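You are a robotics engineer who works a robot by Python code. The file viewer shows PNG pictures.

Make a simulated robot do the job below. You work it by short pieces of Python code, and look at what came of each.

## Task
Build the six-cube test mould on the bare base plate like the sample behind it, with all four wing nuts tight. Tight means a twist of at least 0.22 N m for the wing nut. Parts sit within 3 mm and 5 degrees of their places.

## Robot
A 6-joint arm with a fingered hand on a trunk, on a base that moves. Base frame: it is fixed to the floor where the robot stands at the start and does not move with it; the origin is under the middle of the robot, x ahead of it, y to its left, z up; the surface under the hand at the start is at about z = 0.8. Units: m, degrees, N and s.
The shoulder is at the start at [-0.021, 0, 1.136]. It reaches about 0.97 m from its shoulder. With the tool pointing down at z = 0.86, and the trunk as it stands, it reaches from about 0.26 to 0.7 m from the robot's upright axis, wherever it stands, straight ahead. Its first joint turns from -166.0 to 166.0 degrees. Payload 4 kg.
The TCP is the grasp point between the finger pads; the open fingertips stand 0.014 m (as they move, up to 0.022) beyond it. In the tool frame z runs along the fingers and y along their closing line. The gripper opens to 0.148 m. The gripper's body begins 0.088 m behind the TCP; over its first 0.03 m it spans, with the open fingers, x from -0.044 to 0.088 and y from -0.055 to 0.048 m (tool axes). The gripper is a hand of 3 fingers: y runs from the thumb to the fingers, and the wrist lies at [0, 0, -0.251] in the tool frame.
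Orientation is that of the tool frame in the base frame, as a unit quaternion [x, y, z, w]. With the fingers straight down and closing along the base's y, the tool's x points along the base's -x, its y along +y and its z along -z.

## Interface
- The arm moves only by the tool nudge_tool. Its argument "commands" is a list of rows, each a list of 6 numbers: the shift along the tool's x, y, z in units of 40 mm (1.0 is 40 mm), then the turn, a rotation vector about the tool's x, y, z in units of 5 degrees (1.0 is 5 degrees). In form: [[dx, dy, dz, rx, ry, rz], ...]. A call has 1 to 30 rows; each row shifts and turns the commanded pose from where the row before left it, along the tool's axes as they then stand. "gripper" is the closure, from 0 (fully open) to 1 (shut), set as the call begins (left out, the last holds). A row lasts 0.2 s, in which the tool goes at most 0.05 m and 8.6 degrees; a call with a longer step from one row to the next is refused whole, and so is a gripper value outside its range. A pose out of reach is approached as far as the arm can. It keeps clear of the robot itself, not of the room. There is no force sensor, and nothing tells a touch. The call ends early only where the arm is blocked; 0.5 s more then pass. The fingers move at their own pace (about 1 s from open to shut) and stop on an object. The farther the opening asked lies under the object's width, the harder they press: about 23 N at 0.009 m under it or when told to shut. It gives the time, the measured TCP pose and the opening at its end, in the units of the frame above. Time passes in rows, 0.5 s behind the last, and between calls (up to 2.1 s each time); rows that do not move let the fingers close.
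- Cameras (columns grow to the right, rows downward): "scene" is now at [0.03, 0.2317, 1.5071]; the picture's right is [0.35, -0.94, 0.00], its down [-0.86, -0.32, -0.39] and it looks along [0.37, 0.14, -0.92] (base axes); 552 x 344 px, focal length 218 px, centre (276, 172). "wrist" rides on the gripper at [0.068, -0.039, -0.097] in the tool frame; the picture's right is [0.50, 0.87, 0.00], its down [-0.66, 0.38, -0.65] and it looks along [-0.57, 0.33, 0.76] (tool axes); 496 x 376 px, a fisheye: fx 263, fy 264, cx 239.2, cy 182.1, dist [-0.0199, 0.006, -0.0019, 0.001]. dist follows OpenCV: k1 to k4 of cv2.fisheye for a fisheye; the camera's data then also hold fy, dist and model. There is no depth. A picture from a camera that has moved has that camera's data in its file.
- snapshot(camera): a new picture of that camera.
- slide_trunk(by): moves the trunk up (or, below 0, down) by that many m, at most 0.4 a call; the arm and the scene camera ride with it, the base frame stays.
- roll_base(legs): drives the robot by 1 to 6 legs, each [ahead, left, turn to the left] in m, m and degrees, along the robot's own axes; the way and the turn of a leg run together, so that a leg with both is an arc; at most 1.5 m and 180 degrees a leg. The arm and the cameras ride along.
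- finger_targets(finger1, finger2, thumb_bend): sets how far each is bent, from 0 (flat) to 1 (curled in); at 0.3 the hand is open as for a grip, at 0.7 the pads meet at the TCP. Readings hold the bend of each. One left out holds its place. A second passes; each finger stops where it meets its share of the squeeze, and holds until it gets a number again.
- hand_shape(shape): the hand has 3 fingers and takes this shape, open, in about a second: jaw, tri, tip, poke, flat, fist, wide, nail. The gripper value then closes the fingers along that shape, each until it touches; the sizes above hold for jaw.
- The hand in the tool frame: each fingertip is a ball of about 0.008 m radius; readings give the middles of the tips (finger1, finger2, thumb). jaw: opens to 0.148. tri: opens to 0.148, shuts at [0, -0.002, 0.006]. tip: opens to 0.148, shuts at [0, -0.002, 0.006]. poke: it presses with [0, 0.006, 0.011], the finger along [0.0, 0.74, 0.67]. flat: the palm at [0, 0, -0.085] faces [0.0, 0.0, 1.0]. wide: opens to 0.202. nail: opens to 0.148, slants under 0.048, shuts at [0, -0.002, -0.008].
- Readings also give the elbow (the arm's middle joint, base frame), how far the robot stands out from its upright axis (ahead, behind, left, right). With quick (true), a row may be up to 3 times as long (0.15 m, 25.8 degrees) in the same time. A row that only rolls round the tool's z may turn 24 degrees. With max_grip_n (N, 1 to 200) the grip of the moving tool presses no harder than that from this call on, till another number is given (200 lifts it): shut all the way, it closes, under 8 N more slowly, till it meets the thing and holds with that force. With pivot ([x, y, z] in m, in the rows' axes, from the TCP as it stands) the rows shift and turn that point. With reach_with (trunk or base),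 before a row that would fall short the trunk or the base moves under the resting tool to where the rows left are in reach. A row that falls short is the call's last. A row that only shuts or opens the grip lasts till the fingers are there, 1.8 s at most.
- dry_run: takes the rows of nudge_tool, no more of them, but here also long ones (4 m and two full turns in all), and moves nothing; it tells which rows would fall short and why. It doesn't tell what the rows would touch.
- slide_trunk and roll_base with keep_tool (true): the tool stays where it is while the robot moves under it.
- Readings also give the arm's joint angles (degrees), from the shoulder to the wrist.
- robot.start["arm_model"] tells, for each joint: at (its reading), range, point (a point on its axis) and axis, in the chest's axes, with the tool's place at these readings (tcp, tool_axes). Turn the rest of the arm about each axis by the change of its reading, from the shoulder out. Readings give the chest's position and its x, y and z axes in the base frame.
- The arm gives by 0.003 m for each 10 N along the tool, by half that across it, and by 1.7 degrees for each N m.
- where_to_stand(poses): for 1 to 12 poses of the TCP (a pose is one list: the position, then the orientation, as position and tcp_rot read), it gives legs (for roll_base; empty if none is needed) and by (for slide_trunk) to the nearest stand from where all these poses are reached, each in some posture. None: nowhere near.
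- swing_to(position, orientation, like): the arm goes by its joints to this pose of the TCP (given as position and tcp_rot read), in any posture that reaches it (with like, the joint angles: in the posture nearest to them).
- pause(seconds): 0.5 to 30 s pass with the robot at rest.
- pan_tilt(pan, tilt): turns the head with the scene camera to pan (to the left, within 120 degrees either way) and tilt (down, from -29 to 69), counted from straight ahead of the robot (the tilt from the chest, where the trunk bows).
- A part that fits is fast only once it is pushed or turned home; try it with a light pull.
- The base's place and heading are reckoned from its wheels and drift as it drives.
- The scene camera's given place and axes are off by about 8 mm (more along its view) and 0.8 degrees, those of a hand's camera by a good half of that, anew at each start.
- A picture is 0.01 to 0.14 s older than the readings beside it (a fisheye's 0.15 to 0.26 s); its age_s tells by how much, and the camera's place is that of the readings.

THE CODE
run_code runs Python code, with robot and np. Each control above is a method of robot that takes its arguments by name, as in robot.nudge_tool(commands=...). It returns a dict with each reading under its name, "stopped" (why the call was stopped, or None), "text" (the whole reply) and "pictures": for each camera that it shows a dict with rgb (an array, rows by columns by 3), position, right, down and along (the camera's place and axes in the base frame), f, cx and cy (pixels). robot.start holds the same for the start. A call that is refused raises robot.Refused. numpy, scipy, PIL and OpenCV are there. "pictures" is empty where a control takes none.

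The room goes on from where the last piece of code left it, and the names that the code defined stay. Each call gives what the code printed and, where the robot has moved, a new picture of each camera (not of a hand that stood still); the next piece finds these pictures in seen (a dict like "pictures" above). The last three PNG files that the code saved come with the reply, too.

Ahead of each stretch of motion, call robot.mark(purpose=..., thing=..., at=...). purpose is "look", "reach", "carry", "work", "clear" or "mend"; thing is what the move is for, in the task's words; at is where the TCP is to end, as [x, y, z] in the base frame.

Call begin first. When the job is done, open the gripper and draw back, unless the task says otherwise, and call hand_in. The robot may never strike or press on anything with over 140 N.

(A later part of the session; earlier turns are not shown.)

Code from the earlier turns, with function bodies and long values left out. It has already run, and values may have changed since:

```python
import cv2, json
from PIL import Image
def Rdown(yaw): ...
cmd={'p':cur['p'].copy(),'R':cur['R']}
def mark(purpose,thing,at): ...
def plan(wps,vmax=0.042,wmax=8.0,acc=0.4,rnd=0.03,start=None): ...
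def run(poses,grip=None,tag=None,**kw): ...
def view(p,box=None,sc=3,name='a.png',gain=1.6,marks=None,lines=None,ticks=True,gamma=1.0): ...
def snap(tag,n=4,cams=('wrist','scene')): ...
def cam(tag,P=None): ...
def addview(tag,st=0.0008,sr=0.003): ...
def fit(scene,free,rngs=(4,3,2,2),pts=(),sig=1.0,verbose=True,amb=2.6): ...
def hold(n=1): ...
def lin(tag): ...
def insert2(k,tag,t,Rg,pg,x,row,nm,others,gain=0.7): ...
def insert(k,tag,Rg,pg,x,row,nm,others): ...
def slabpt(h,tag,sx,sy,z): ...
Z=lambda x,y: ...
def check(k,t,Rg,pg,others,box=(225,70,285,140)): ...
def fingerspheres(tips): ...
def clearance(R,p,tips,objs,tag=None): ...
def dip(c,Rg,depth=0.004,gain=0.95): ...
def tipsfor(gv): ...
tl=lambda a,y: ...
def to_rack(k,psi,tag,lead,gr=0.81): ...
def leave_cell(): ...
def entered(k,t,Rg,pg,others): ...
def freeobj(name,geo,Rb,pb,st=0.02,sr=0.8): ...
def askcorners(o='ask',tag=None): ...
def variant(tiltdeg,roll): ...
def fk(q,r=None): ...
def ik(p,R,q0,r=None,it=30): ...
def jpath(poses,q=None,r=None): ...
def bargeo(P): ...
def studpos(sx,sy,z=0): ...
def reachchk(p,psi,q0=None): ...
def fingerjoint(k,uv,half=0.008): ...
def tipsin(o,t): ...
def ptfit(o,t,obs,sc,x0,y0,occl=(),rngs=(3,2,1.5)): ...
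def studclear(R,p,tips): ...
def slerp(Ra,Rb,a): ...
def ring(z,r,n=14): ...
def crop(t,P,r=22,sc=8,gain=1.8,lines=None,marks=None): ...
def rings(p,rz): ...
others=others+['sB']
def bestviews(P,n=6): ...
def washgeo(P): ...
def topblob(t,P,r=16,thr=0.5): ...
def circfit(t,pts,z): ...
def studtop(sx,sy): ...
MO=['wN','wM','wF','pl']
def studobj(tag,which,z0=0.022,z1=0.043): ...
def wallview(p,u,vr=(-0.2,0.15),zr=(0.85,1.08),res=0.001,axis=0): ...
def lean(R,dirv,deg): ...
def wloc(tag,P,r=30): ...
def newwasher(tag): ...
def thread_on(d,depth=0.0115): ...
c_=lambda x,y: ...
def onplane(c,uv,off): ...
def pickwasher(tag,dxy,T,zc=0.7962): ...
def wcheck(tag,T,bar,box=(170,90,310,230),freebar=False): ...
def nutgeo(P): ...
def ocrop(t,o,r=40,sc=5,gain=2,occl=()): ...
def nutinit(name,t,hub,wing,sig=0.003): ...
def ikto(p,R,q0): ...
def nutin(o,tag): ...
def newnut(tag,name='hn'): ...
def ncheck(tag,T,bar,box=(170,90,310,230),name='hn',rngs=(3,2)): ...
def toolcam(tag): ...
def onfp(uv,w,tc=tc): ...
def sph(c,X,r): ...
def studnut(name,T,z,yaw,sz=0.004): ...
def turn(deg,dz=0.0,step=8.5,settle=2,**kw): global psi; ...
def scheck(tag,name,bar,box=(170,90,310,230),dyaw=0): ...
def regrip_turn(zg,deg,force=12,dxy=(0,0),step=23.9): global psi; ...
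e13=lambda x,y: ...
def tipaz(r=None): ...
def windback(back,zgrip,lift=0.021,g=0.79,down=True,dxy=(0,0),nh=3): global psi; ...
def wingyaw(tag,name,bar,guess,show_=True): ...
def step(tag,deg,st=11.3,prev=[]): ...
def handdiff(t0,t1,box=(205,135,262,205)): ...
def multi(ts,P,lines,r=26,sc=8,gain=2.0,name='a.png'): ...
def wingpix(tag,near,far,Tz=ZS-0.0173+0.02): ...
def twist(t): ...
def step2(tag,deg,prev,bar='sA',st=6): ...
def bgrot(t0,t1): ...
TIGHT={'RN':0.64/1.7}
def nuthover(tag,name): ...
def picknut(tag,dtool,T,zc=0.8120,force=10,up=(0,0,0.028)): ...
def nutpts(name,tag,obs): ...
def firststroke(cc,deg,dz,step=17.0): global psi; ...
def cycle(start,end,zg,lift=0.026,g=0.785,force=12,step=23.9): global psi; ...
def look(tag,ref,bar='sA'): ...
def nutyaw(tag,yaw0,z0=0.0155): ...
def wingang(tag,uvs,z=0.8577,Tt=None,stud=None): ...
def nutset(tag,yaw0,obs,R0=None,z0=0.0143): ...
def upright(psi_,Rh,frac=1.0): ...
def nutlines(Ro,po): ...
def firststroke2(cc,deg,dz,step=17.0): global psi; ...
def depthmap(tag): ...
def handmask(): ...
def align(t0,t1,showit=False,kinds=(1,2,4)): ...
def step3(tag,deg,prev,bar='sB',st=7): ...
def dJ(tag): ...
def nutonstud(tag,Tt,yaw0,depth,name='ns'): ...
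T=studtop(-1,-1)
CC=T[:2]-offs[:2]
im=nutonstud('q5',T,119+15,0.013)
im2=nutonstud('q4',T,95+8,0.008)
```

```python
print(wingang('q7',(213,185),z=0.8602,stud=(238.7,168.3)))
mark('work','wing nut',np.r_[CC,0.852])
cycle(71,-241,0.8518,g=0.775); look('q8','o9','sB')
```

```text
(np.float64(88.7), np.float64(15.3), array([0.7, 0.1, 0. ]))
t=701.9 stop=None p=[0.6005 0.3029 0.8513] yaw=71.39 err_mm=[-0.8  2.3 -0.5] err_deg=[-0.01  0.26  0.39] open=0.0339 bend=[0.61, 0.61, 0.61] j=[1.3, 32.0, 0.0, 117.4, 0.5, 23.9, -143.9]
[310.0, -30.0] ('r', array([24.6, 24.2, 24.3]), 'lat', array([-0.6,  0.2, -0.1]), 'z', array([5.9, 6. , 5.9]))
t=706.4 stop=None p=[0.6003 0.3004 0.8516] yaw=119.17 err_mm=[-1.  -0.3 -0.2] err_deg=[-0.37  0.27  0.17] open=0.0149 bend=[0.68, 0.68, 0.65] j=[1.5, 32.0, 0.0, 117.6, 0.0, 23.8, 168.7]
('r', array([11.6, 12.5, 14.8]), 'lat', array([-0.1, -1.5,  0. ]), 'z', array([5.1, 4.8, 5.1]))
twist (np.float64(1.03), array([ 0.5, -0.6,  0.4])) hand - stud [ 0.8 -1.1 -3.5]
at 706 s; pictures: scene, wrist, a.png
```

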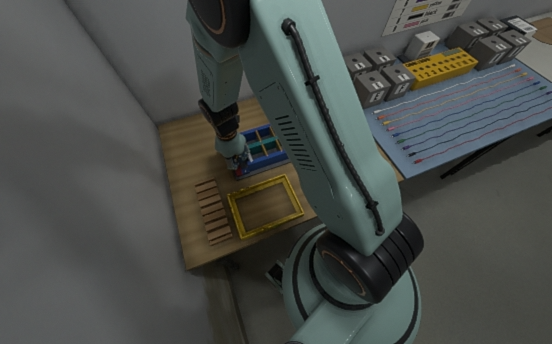

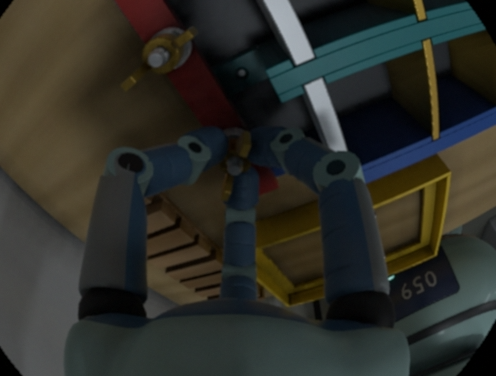

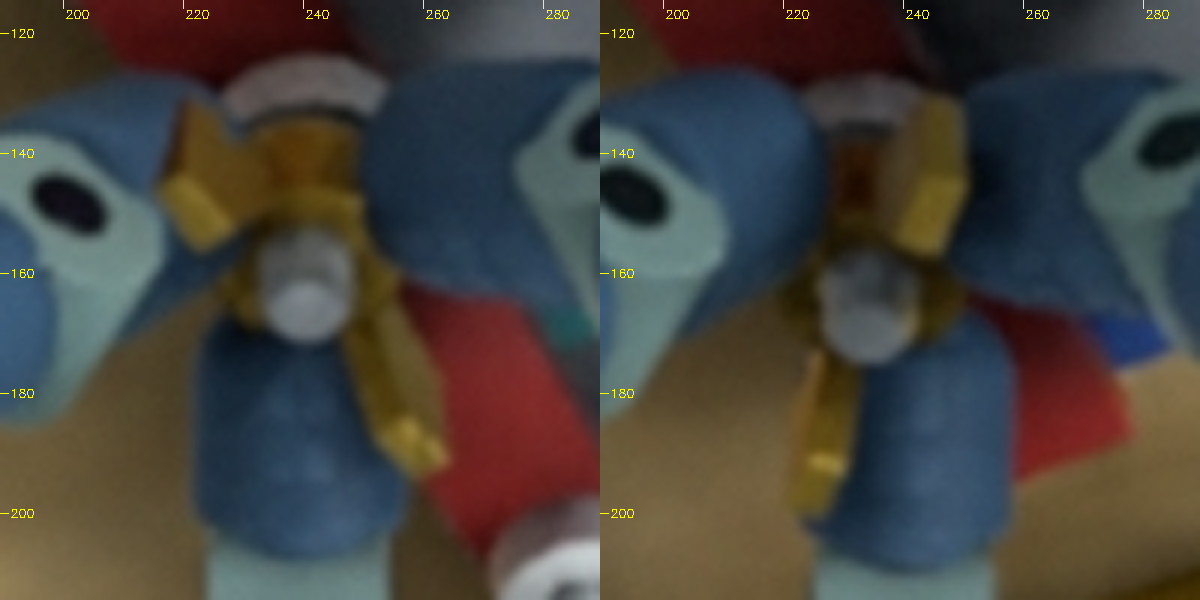

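```python
print(wingang('q8',(226,195),z=0.859,stud=(234.3,170)))
mark('work','wing nut',np.r_[CC,0.8506])
cycle(69,-121,0.8506); look('q9','o9','sB')
```

```text
(np.float64(132.8), np.float64(15.3), array([0.7, 0.7, 0. ]))
t=711.9 stop=None p=[0.6002 0.3014 0.8493] yaw=69.28 err_mm=[-1.1  0.8 -1.3] err_deg=[0.   0.   0.28] open=0.0303 bend=[0.61, 0.61, 0.62] j=[1.4, 32.1, 0.0, 117.7, 0.4, 23.3, -141.7]
[310.0, -30.0] ('r', array([24.4, 24.1, 23.9]), 'lat', array([ 0.2,  0.5, -0.5]), 'z', array([5.5, 6. , 6.4]))
t=714.8 stop=None p=[0.6004 0.3003 0.8513] yaw=-120.76 err_mm=[-1.  -0.4  0.7] err_deg=[-0.16 -0.2   0.24] open=0.0113 bend=[0.69, 0.7, 0.67] j=[1.4, 31.9, 0.0, 117.8, -0.2, 23.3, 48.9]
('r', array([10.2,  9.5, 10.1]), 'lat', array([ 2.1, -0.1, -0.4]), 'z', array([3.9, 4. , 3.7]))
twist (np.float64(0.7), array([0. , 0.4, 0.4])) hand - stud [ 0.4 -0.  -4.7]
at 715 s; pictures: scene, wrist, a.png
```

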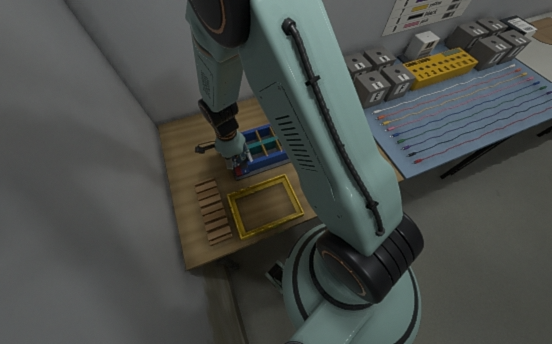

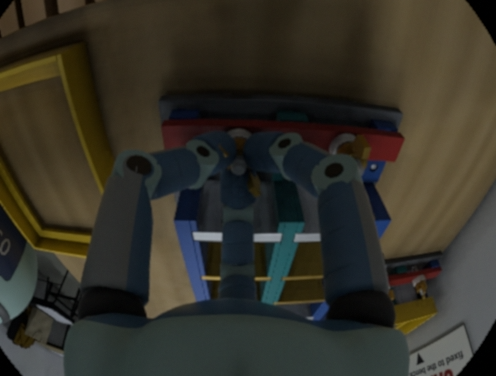

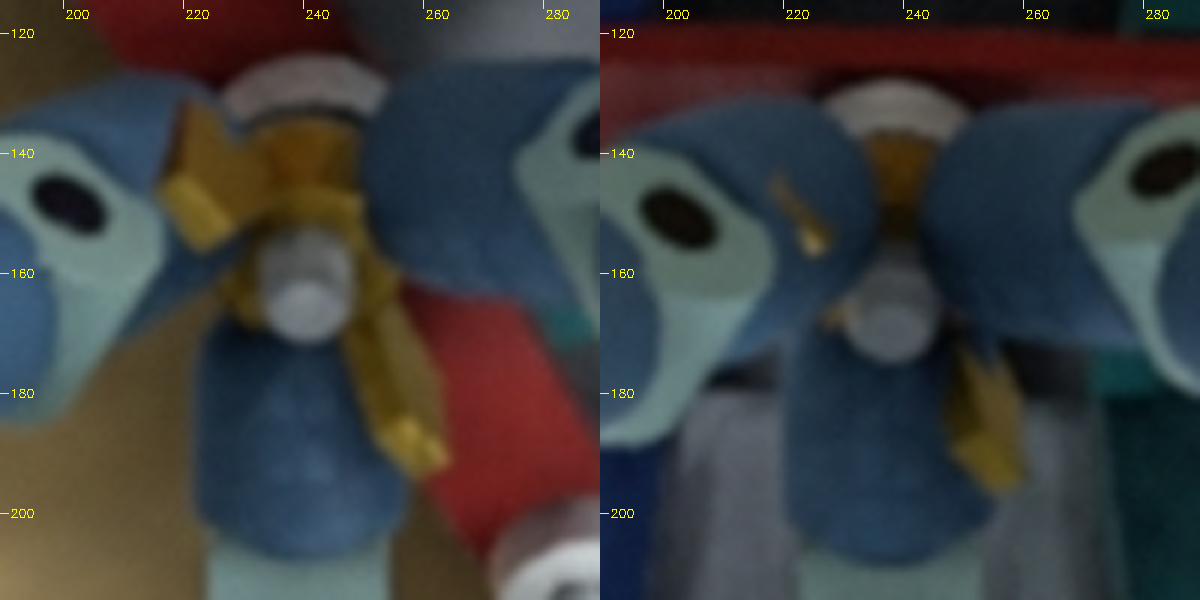

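```python
print(wingang('q9',(254,191.5),stud=(238,170)))
step3('q10',35,'q9',st=9)
```

```text
(np.float64(-57.1), np.float64(15.7), array([0.8, 0. , 0. ]))
t=716.5 stop=None p=[0.5994 0.3006 0.8516] yaw=-155.80 err_mm=[-1.9 -0.1  1. ] err_deg=[-0.22 -0.14  0.2 ] open=0.0112 bend=[0.69, 0.7, 0.68] j=[1.4, 31.8, 0.0, 117.9, -0.1, 23.3, 83.9]
[[0.0102, 0.0059, 0.0054], [-0.0067, 0.0053, 0.0039], [-0.0002, -0.0084, 0.0035]]
('r', array([11.8,  8.5,  8.4]), 'lat', array([ 0. , -1.2, -0.2]), 'z', array([5.4, 3.9, 3.5]))
twist (np.float64(0.39), array([-1.7,  1. ,  0.7])) dJ [-0.42 -0.11  0.05 -1.13  0.32  1.06] -156
at 717 s; pictures: scene, wrist, a.png
```

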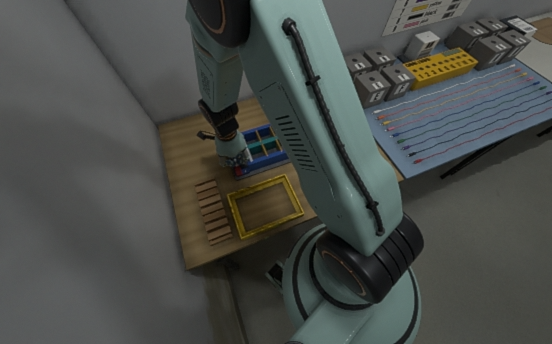

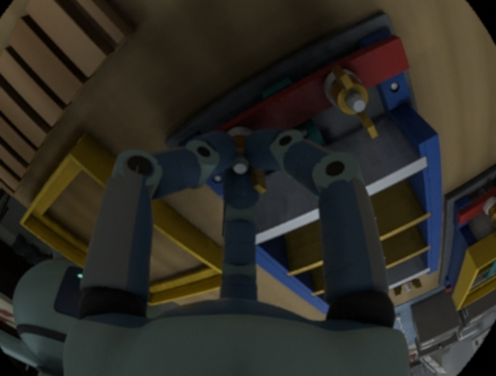

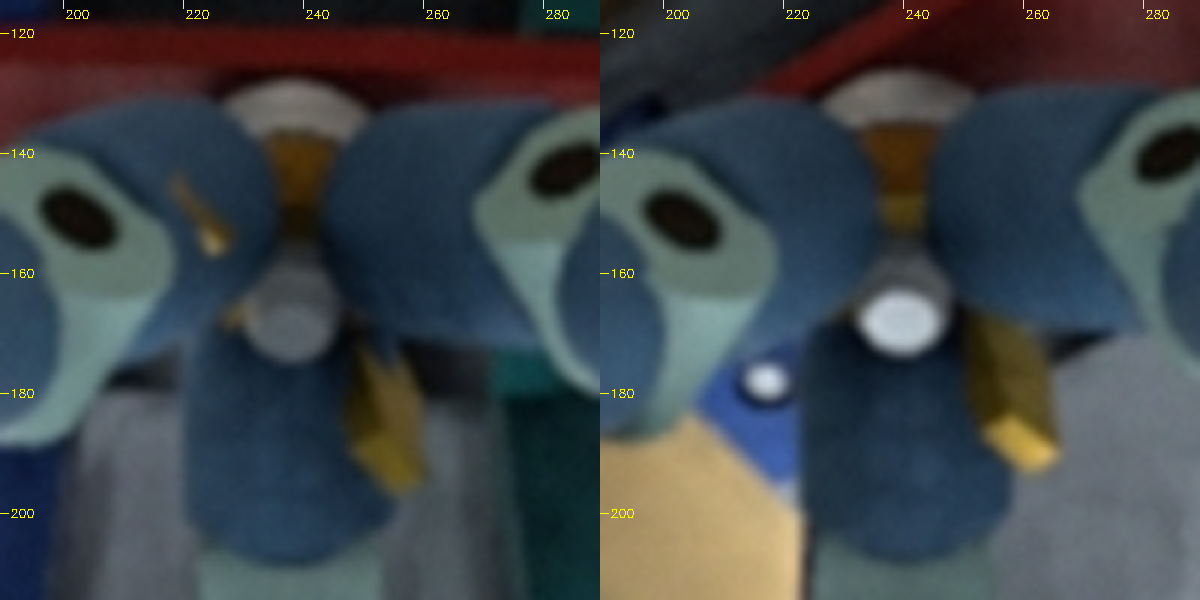

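```python
print(wingang('q10',(259.5,188.3),stud=(239.7,168.3)))
step3('q11',20,'q10',st=7)
```

```text
(np.float64(-84.0), np.float64(15.9), array([0.2, 0.6, 0. ]))
t=718.0 stop=None p=[0.5991 0.3009 0.8516] yaw=-175.81 err_mm=[-2.3  0.3  1. ] err_deg=[-0.34  0.14  0.18] open=0.0102 bend=[0.69, 0.7, 0.68] j=[1.4, 31.9, 0.0, 117.8, 0.0, 23.7, 103.7]
[[0.0102, 0.0059, 0.0054], [-0.0067, 0.0053, 0.0039], [-0.0002, -0.0084, 0.0035]]
('r', array([11.8,  8.5,  8.4]), 'lat', array([ 0. , -1.2, -0.2]), 'z', array([5.4, 3.9, 3.5]))
twist (np.float64(0.23), array([-1.7,  1.4,  0.9])) dJ [-0.36  0.01 -0.34 -0.65  1.    0.73] -176
at 718 s; pictures: scene, wrist, a.png
```

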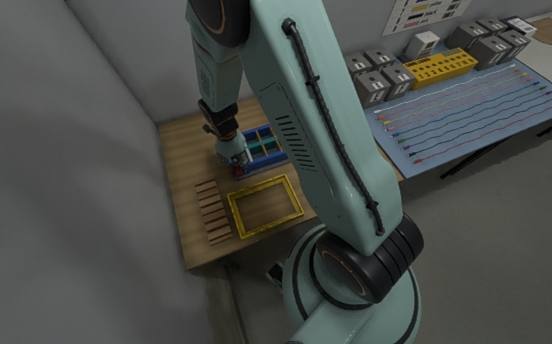

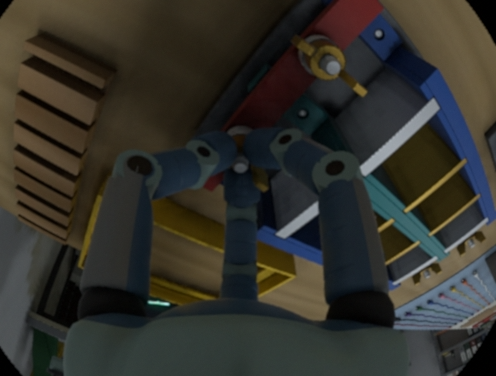

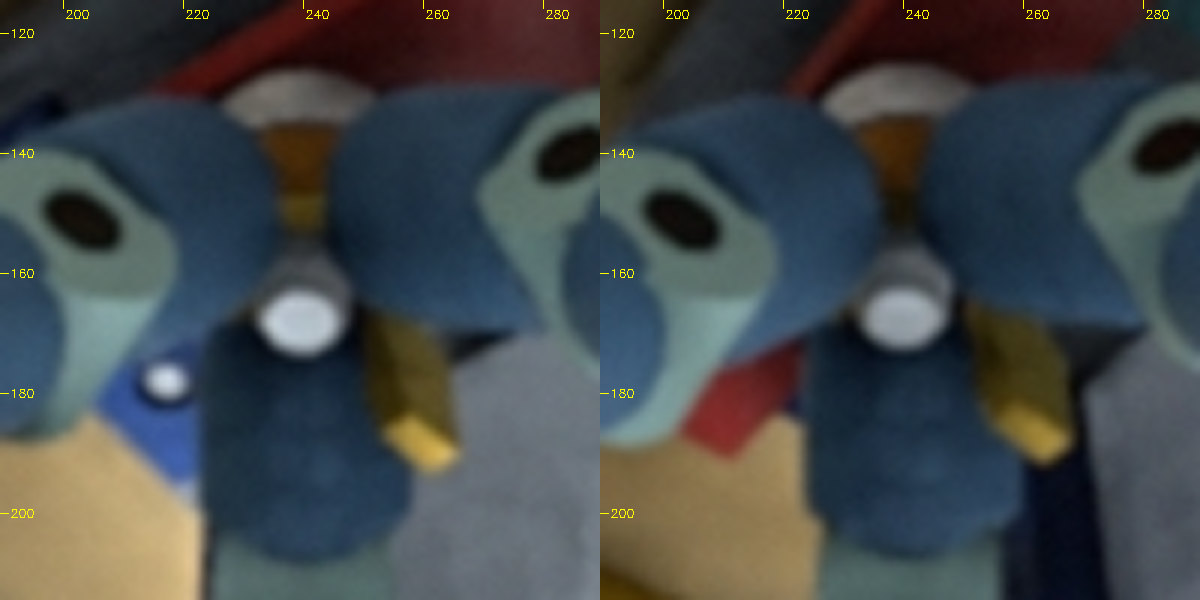

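```python
print(wingang('q11',(261.5,186.5),stud=(240,167.5)))
step3('q12',20,'q11',st=7)
```

```text
(np.float64(-100.0), np.float64(16.0), array([0.5, 0.4, 0. ]))
t=719.5 stop=None p=[0.5996 0.302  0.8511] yaw=164.42 err_mm=[-1.7  1.3  0.5] err_deg=[-0.06 -0.22  0.42] open=0.0100 bend=[0.68, 0.7, 0.68] j=[1.3, 31.7, 0.0, 118.1, 0.2, 23.1, 123.4]
[[0.0109, 0.0058, 0.0049], [-0.0068, 0.0053, 0.0043], [-0.0002, -0.0084, 0.0035]]
('r', array([12.3,  8.6,  8.4]), 'lat', array([-0.4, -1.2, -0.2]), 'z', array([4.9, 4.3, 3.5]))
twist (np.float64(0.29), array([-1.8,  1.5,  0.9])) dJ [-0.31 -0.13  0.03 -0.32  0.36  0.32] -196
at 720 s; pictures: scene, wrist, a.png
```

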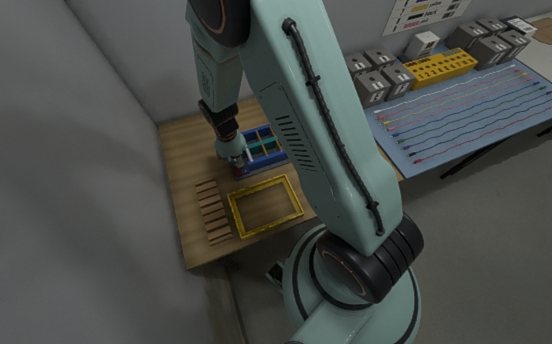

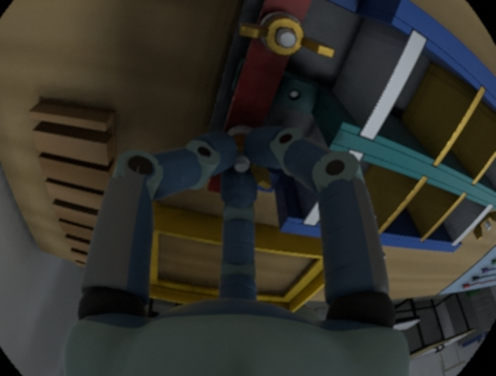

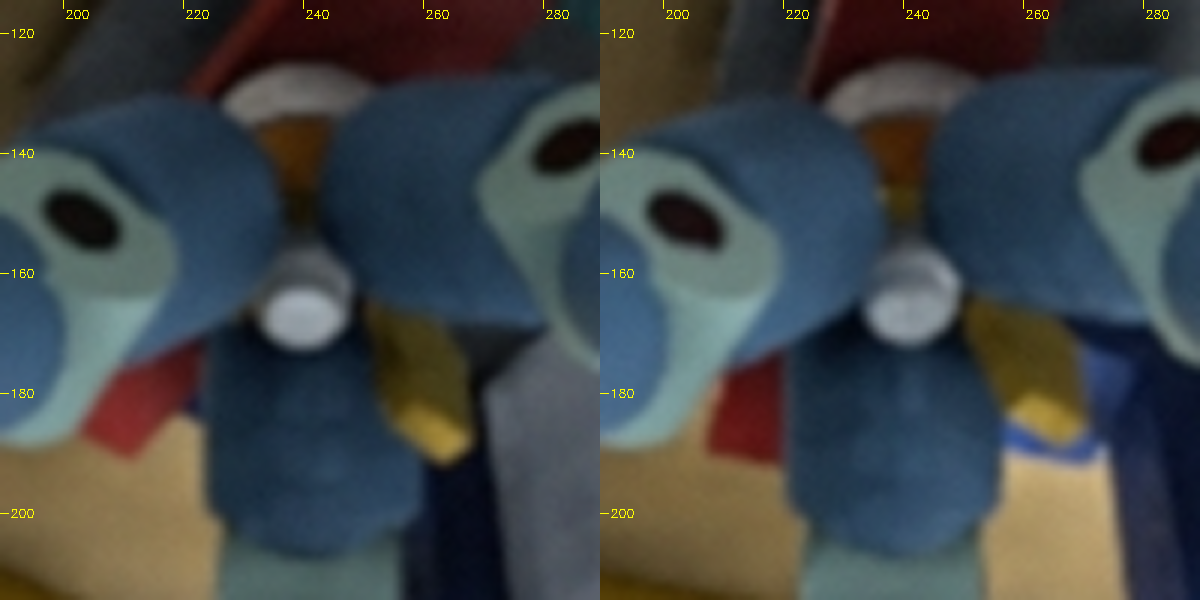

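```python
print(wingang('q12',(264,184.3),stud=(241,166.7)))
step3('q13',18,'q12',st=6)
```

```text
(np.float64(-115.3), np.float64(15.7), array([ 0.8, -0.4,  0. ]))
t=721.4 stop=None p=[0.5993 0.3012 0.8521] yaw=146.52 err_mm=[-2.1  0.6  1.5] err_deg=[-0.04 -0.11  0.52] open=0.0101 bend=[0.68, 0.71, 0.68] j=[1.2, 31.8, 0.0, 118.0, 0.1, 23.3, 141.4]
[[0.0109, 0.0058, 0.0049], [-0.0068, 0.0053, 0.0043], [-0.0002, -0.0084, 0.0035]]
('r', array([12.3,  8.6,  8.4]), 'lat', array([-0.4, -1.2, -0.2]), 'z', array([4.9, 4.3, 3.5]))
twist (np.float64(0.51), array([-1.3,  3.1,  2.1])) dJ [-0.44 -0.27 -0.03 -0.14  0.44  0.06] -214
at 721 s; pictures: scene, wrist, a.png
```

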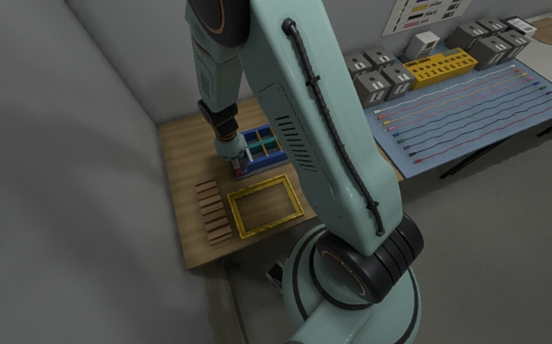

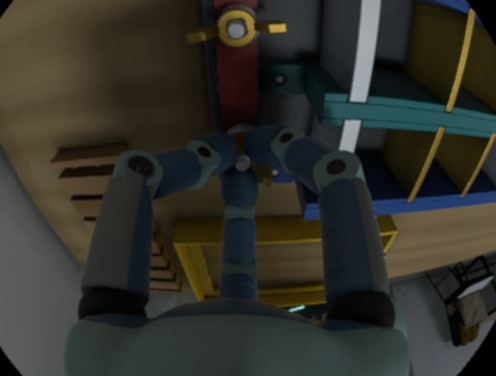

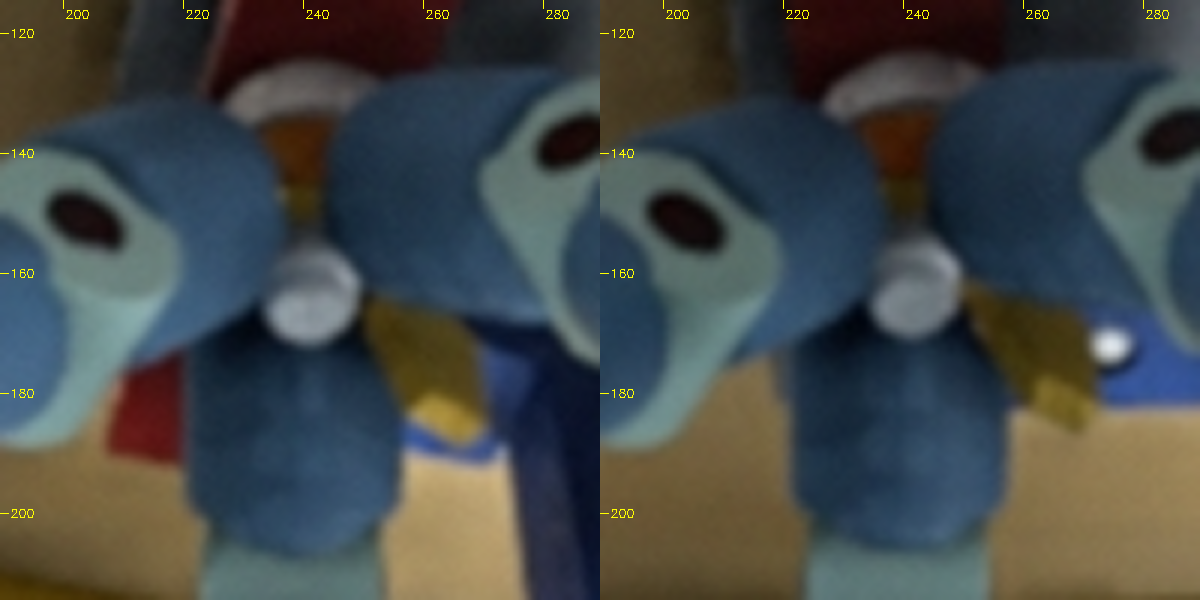

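```python
print(wingang('q13',(266.3,181.7),stud=(241.7,165.3)))
step3('q14',14,'q13',st=7)
```

```text
(np.float64(-128.7), np.float64(16.0), array([0.6, 0.3, 0. ]))
t=723.1 stop=None p=[0.5982 0.3042 0.8522] yaw=132.92 err_mm=[-3.1  3.5  1.6] err_deg=[-0.73 -0.11  0.92] open=0.0107 bend=[0.67, 0.71, 0.68] j=[0.8, 31.9, 0.0, 117.8, -1.3, 23.6, 156.7]
[[0.0128, 0.0058, 0.0051], [-0.0068, 0.0051, 0.0024], [-0.0002, -0.0084, 0.0035]]
('r', array([14.1,  8.5,  8.4]), 'lat', array([-1.4, -1. , -0.2]), 'z', array([5.1, 2.4, 3.5]))
twist (np.float64(0.98), array([-1. ,  4. ,  2.3])) dJ [-0.99 -0.33  0.05 -2.25  0.18  2.06] -228
at 723 s; pictures: scene, wrist, a.png
```

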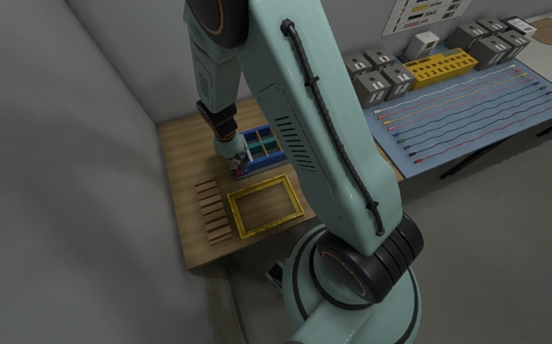

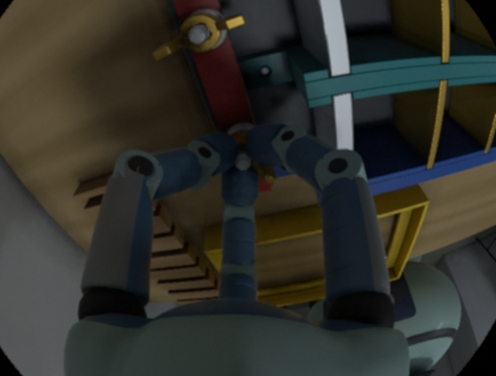

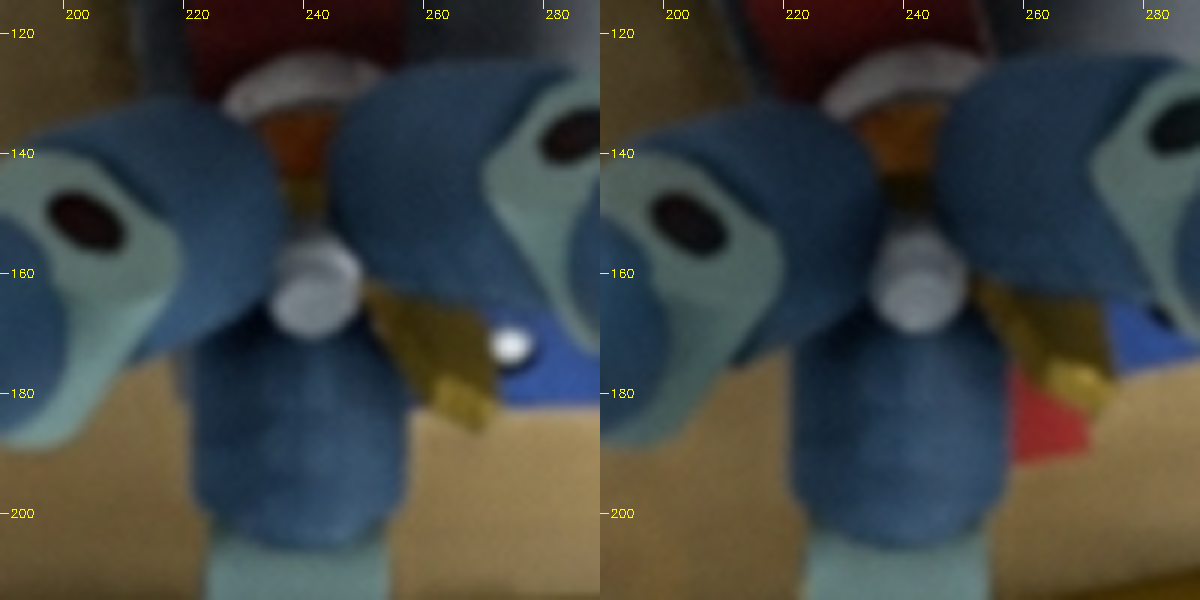

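```python
print(wingang('q14',(269,179),stud=(242.2,164.8)))
step3('q15',13,'q14',st=6.5)
```

```text
(np.float64(-135.8), np.float64(16.1), array([0.4, 0.6, 0. ]))
t=724.8 stop=None p=[0.5998 0.3044 0.8525] yaw=119.94 err_mm=[-1.5  3.7  1.9] err_deg=[-0.64 -0.1   0.94] open=0.0096 bend=[0.67, 0.71, 0.68] j=[0.8, 31.9, 0.0, 117.7, -1.3, 23.7, 169.8]
[[0.0128, 0.0058, 0.0051], [-0.0051, 0.0055, 0.0027], [-0.0002, -0.0084, 0.0035]]
('r', array([14.1,  7.5,  8.4]), 'lat', array([-1.4, -2.2, -0.2]), 'z', array([5.1, 2.7, 3.5]))
twist (np.float64(0.82), array([-0.7,  4.6,  2.1])) dJ [-0.84 -0.13 -0.39 -1.3   0.82  1.21] -241
at 725 s; pictures: scene, wrist, a.png
```

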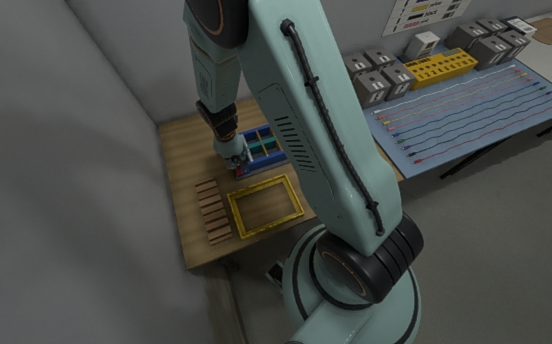

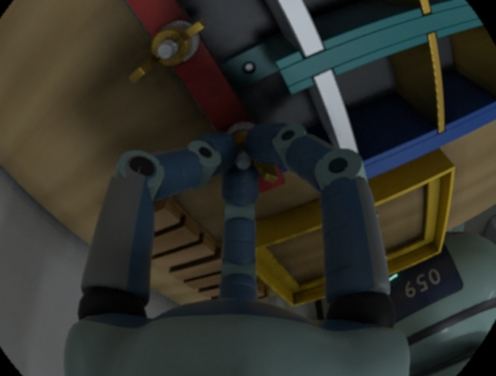

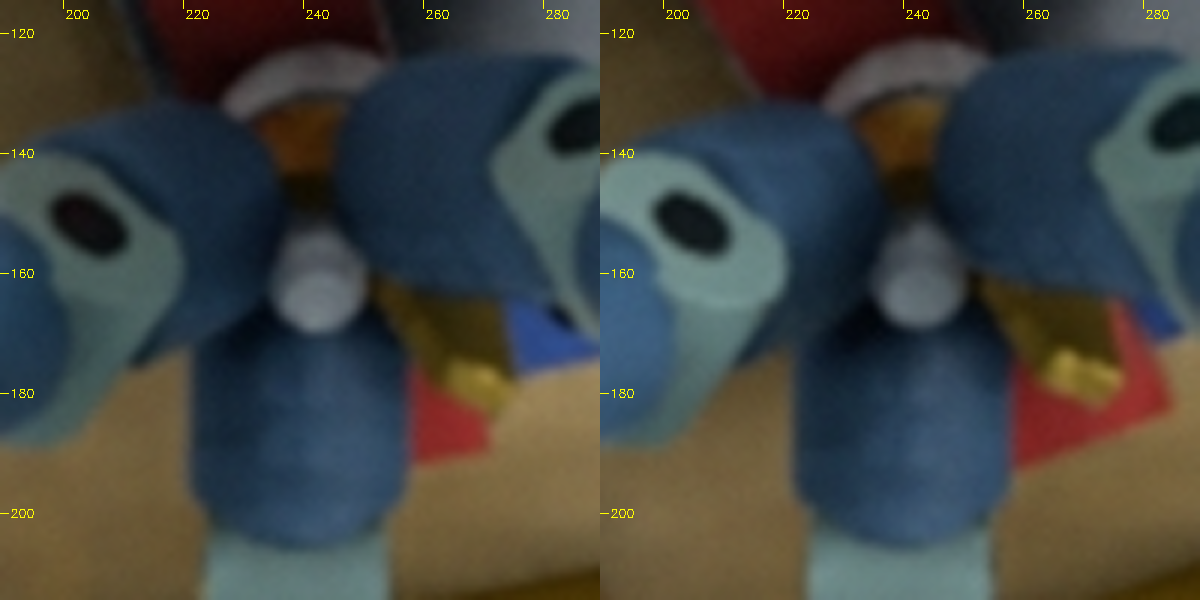

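```python
print(wingang('q15',(269.7,177.3),stud=(242.7,164.2)))
run(hold(5),grip=0.89); print(tipaz())
snap('q16'); addview('q16',st=0.0015,sr=0.008); fit({'q16':(MO+['sB'],others)},['q16_'],verbose=0); print(twist('q16'),dJ('q16'),align('q15','q16'))
im=nutonstud('q16',T,-153,0.0175)
Image.fromarray(np.hstack([view(cam(t),box=(190,115,290,215),sc=6,gain=2.4,name=None) for t in ['q15','q16']])).save('a.png')
```

```text
(np.float64(-146.4), np.float64(15.7), array([0.3, 0.6, 0. ]))
t=726.7 stop=None p=[0.5965 0.3038 0.8509] yaw=119.53 err_mm=[-4.8  3.2  0.3] err_deg=[-0.41  0.02  0.53] open=0.0154 bend=[0.64, 0.7, 0.67] j=[0.9, 31.9, 0.0, 117.9, -0.3, 23.4, 169.3]
('r', array([18.5, 11.1, 10.9]), 'lat', array([ 1.1, -2.2, -0.3]), 'z', array([6.5, 3.1, 3.8]))
(np.float64(0.32), array([-2. ,  4.3,  2.2])) [-0.82 -0.41  0.31 -1.11 -0.08  1.51] [ 0.23  0.2  -0.42 -1.96 -0.29 -0.63]
q16 yaw -147.5 [  0.6   0.4 -17.7]
at 727 s; pictures: scene, wrist, tmp_.png, a.png
```

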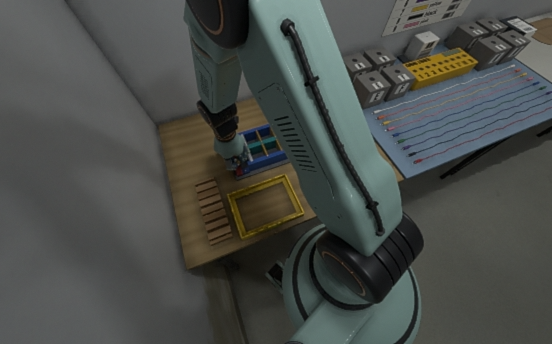

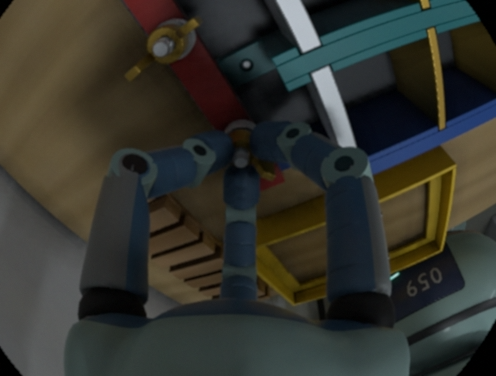

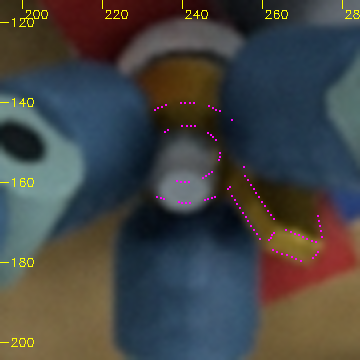

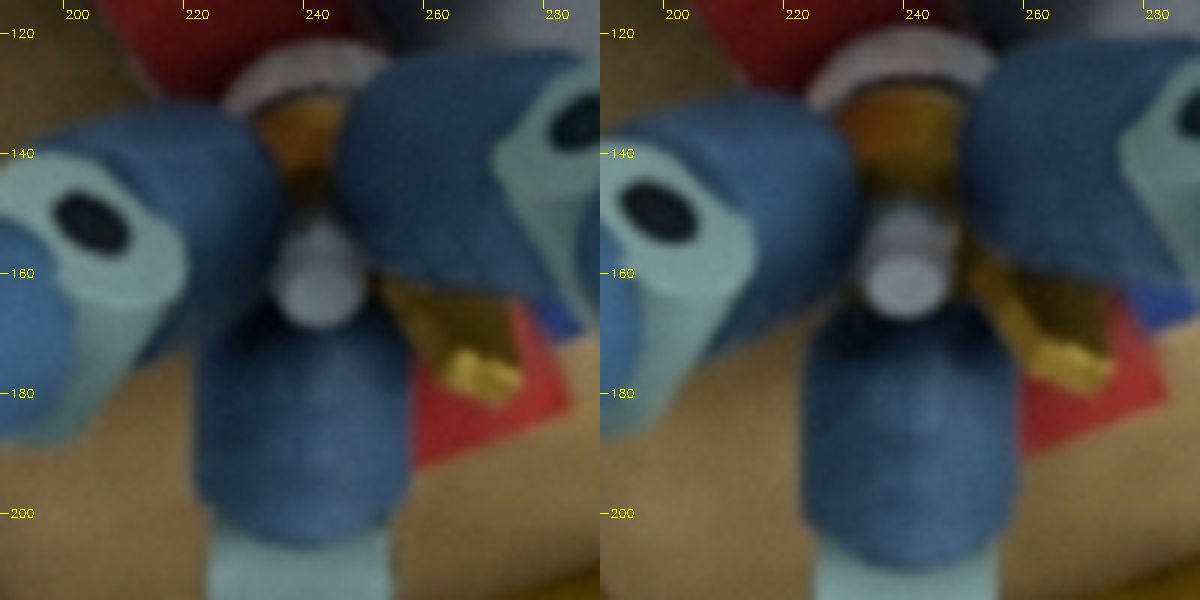

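```python
mark('clear','wing nut',np.r_[CC,0.8506])
run(hold(5),grip=0.75); print(tipaz())
snap('q17'); addview('q17',st=0.0015,sr=0.008); fit({'q17':(MO+['sB'],others)},['q17_'],verbose=0); print(twist('q17'),'q16-q17',align('q17','q16'),'q15-q17',align('q17','q15'))
im=nutonstud('q17',T,-150,0.0175)
Image.fromarray(np.hstack([view(cam(t),box=(190,115,290,215),sc=6,gain=2.4,name=None) for t in ['q16','q17']])).save('a.png')
```

```text
t=728.6 stop=None p=[0.599  0.302  0.8503] yaw=119.07 err_mm=[-2.3  1.3 -0.3] err_deg=[-0.34  0.11  0.07] open=0.0353 bend=[0.61, 0.6, 0.6] j=[1.1, 32.1, 0.0, 117.5, -0.5, 23.7, 169.7]
('r', array([24.8, 26.7, 27.1]), 'lat', array([ 0.6, -1.1,  0.3]), 'z', array([5.8, 5.8, 6.7]))
(np.float64(0.11), array([0.1, 2.7, 0.9])) q16-q17 [ 0.12 -0.03  0.48 -2.55  1.48  1.13] q15-q17 [-0.19 -0.23  0.92 -0.6   1.75  1.67]
q17 yaw -146.5 [  0.    0.1 -17.5]
at 729 s; pictures: scene, wrist, tmp_.png, a.png
```

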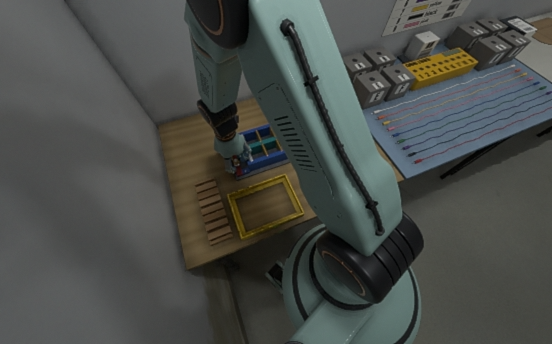

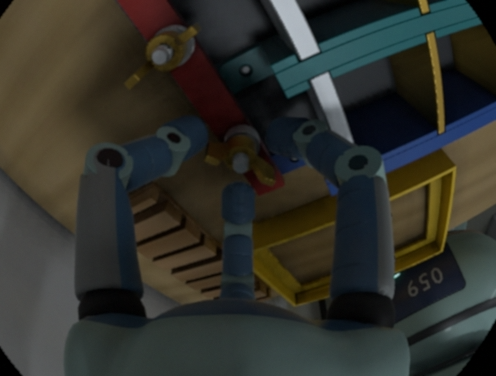

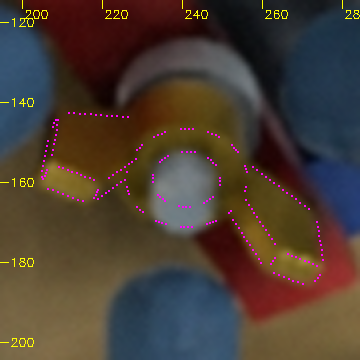

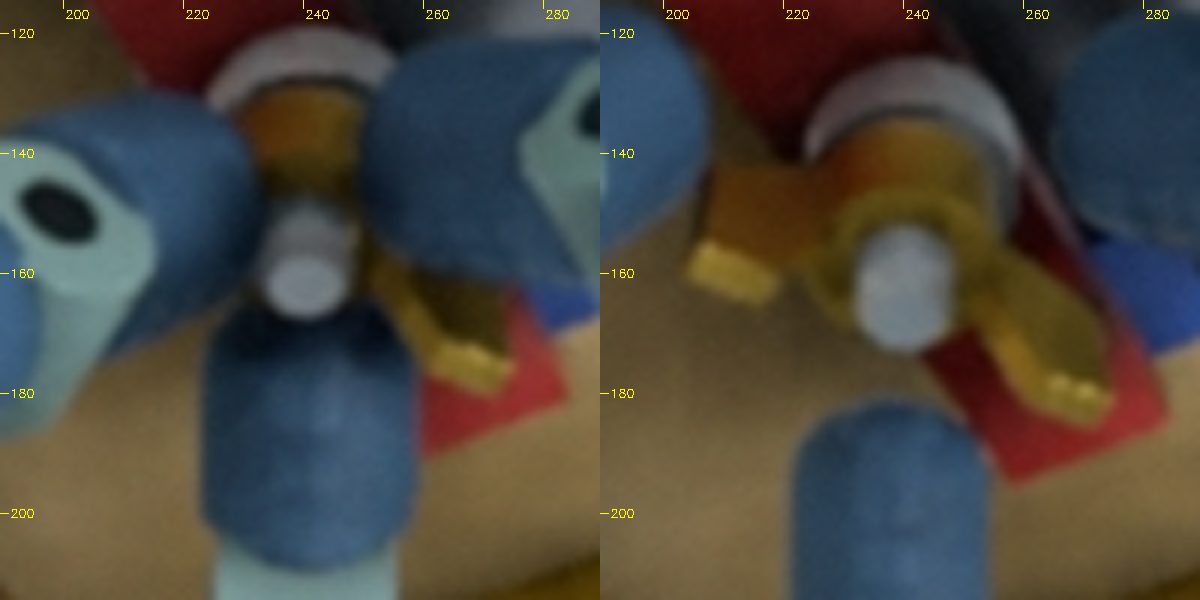

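```python
TIGHT['LN']=0.45
T=studtop(1,-1); p0=cmd['p'].copy(); R0=cmd['R']; CC=np.array([0.5955,0.0290]); pe=np.r_[CC,0.8503]
mark('reach','wing nut',pe)
ps=[(p0+[0,0,0.011],R0),(p0+[0,0,0.028],R0)]
ps+=plan([(np.array([0.60,0.275,0.892]),Rdown(-225)),(np.array([0.596,0.05,0.892]),Rdown(-88)),(np.r_[CC,0.879],Rdown(-80))],vmax=0.042,wmax=22,acc=0.5,start=ps[-1])
r=run(ps+[ps[-1]]*2,grip=0.785,quick=True); psi=-80; print(tipaz())
look('r1','n45','sA'); im=nutonstud('r1',T,-19.4,0.0175)
```

```text
t=731.6 stop=None p=[0.5944 0.0307 0.877 ] yaw=-79.63 err_mm=[-1.1  1.7 -2. ] err_deg=[ 0.08 -0.08  0.37] open=0.0323 bend=[0.62, 0.62, 0.62] j=[37.8, 29.3, 0.0, 119.0, 9.5, 26.5, -37.1]
('r', array([23.8, 23.3, 23.8]), 'lat', array([ 1.3, -0.7,  0. ]), 'z', array([6. , 5.3, 5.9]))
twist (np.float64(0.28), array([-1.4,  3.6, -1. ])) hand - stud [-1.7  4.1 22.3]
r1 yaw -17.7 [  0.8   0.4 -17.4]
at 732 s; pictures: scene, wrist, a.png, tmp_.png
```

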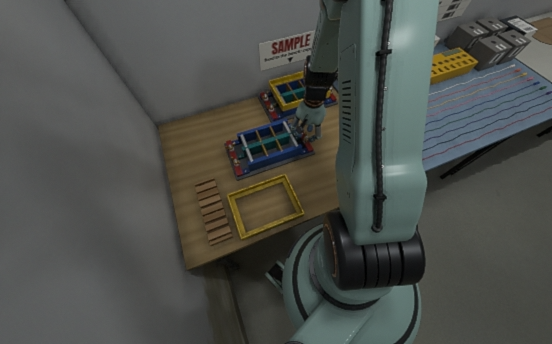

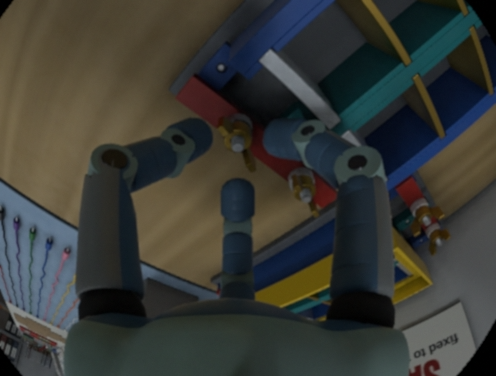

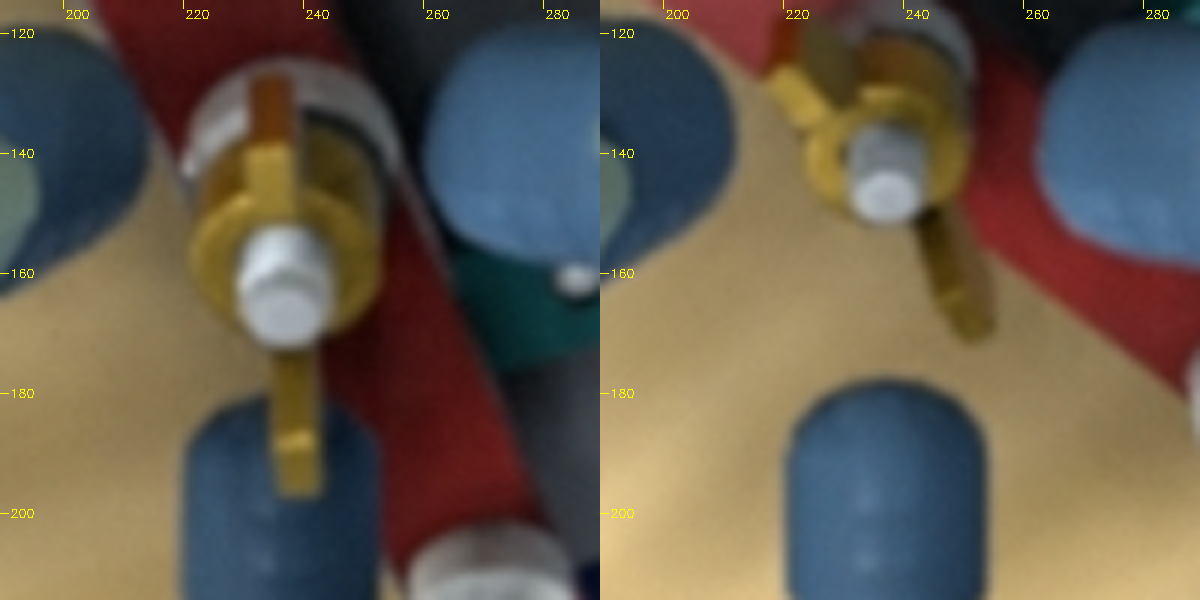

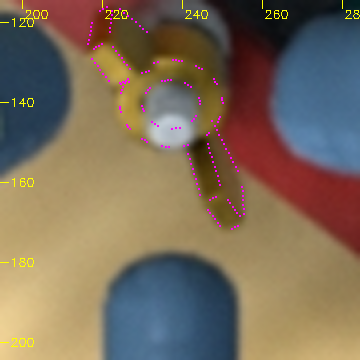

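```python
CC=CC+[0.001,-0.0028]; pd=np.r_[CC,0.8518]; pu=cmd['p'].copy(); R=cmd['R']
mark('work','wing nut',pd)
run([(np.r_[CC,pu[2]-0.006],R),(np.r_[CC,pu[2]-0.017],R),(pd,R)]); print(tipaz())
ps=hold(3)+[(pd,Rdown(psi-7.5*(k+1))) for k in range(4)]; psi-=30
run(ps+[ps[-1]]*4,grip=1.0,max_grip_n=12); print(tipaz()); look('r2','q14','sA')
```

```text
t=732.7 stop=None p=[0.5948 0.0289 0.8521] yaw=-79.63 err_mm=[-1.7  2.7  0.3] err_deg=[0.   0.   0.37] open=0.0323 bend=[0.62, 0.62, 0.62] j=[37.8, 33.2, 0.0, 118.2, 10.6, 23.5, -38.3]
('r', array([23.8, 23.3, 23.8]), 'lat', array([ 1.3, -0.7,  0. ]), 'z', array([6. , 5.3, 5.9]))
t=735.8 stop=None p=[0.597  0.0248 0.8521] yaw=-109.67 err_mm=[ 0.5 -1.4  0.3] err_deg=[-0.19 -0.37  0.33] open=0.0133 bend=[0.69, 0.71, 0.66] j=[38.0, 33.1, 0.0, 118.2, 10.4, 23.2, -8.3]
('r', array([12.4,  8.2, 10.6]), 'lat', array([-1.2, -0.7, -0.2]), 'z', array([5.9, 3. , 4. ]))
twist (np.float64(0.25), array([ 0.6, -0.5,  0.2])) hand - stud [ 1.2 -2.9 -3.7]
at 736 s; pictures: scene, wrist, a.png
```

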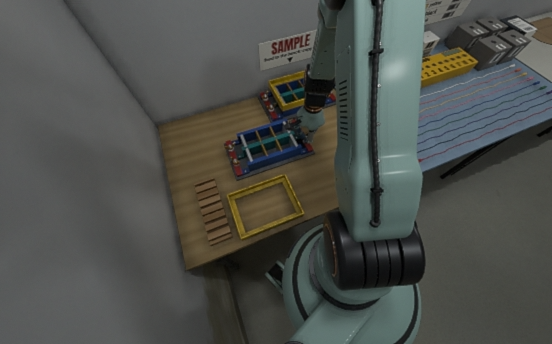

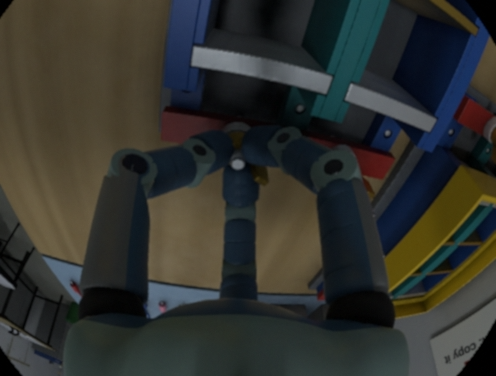

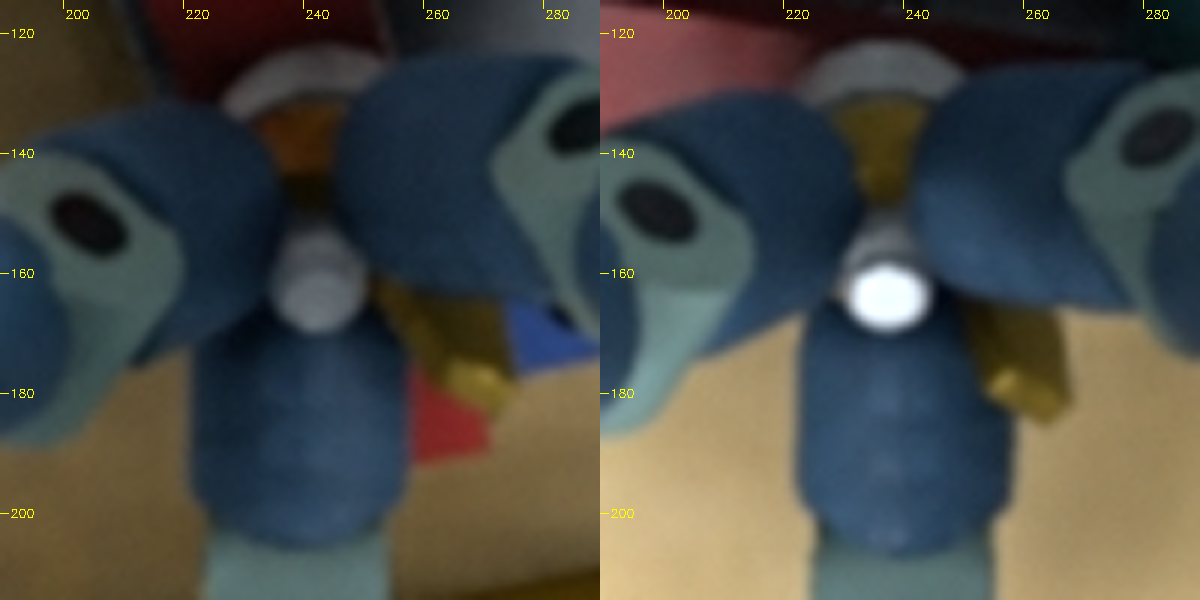

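```python
print(wingang('r2',(260.7,180.3),stud=(237,164)))
step3('r3',14,'r2',bar='sA',st=7)
```

```text
(np.float64(-26.0), np.float64(15.3), array([0.6, 0.2, 0. ]))
t=737.1 stop=None p=[0.595  0.024  0.8528] yaw=-123.24 err_mm=[-1.5 -2.2  1. ] err_deg=[-0.08 -0.4   0.76] open=0.0124 bend=[0.68, 0.72, 0.67] j=[38.2, 33.0, 0.0, 118.4, 10.7, 23.1, 4.8]
[[0.0117, 0.0041, 0.0057], [-0.0042, 0.0058, 0.0019], [-0.0002, -0.0106, 0.004]]
('r', array([12.4,  7.2, 10.6]), 'lat', array([-2.3, -2.9, -0.2]), 'z', array([5.7, 1.9, 4. ]))
twist (np.float64(0.63), array([-1. , -1.5,  0.4])) dJ [ 0.27 -0.16  0.32  0.36 -0.38 -1.24] -124
at 737 s; pictures: scene, wrist, a.png
```

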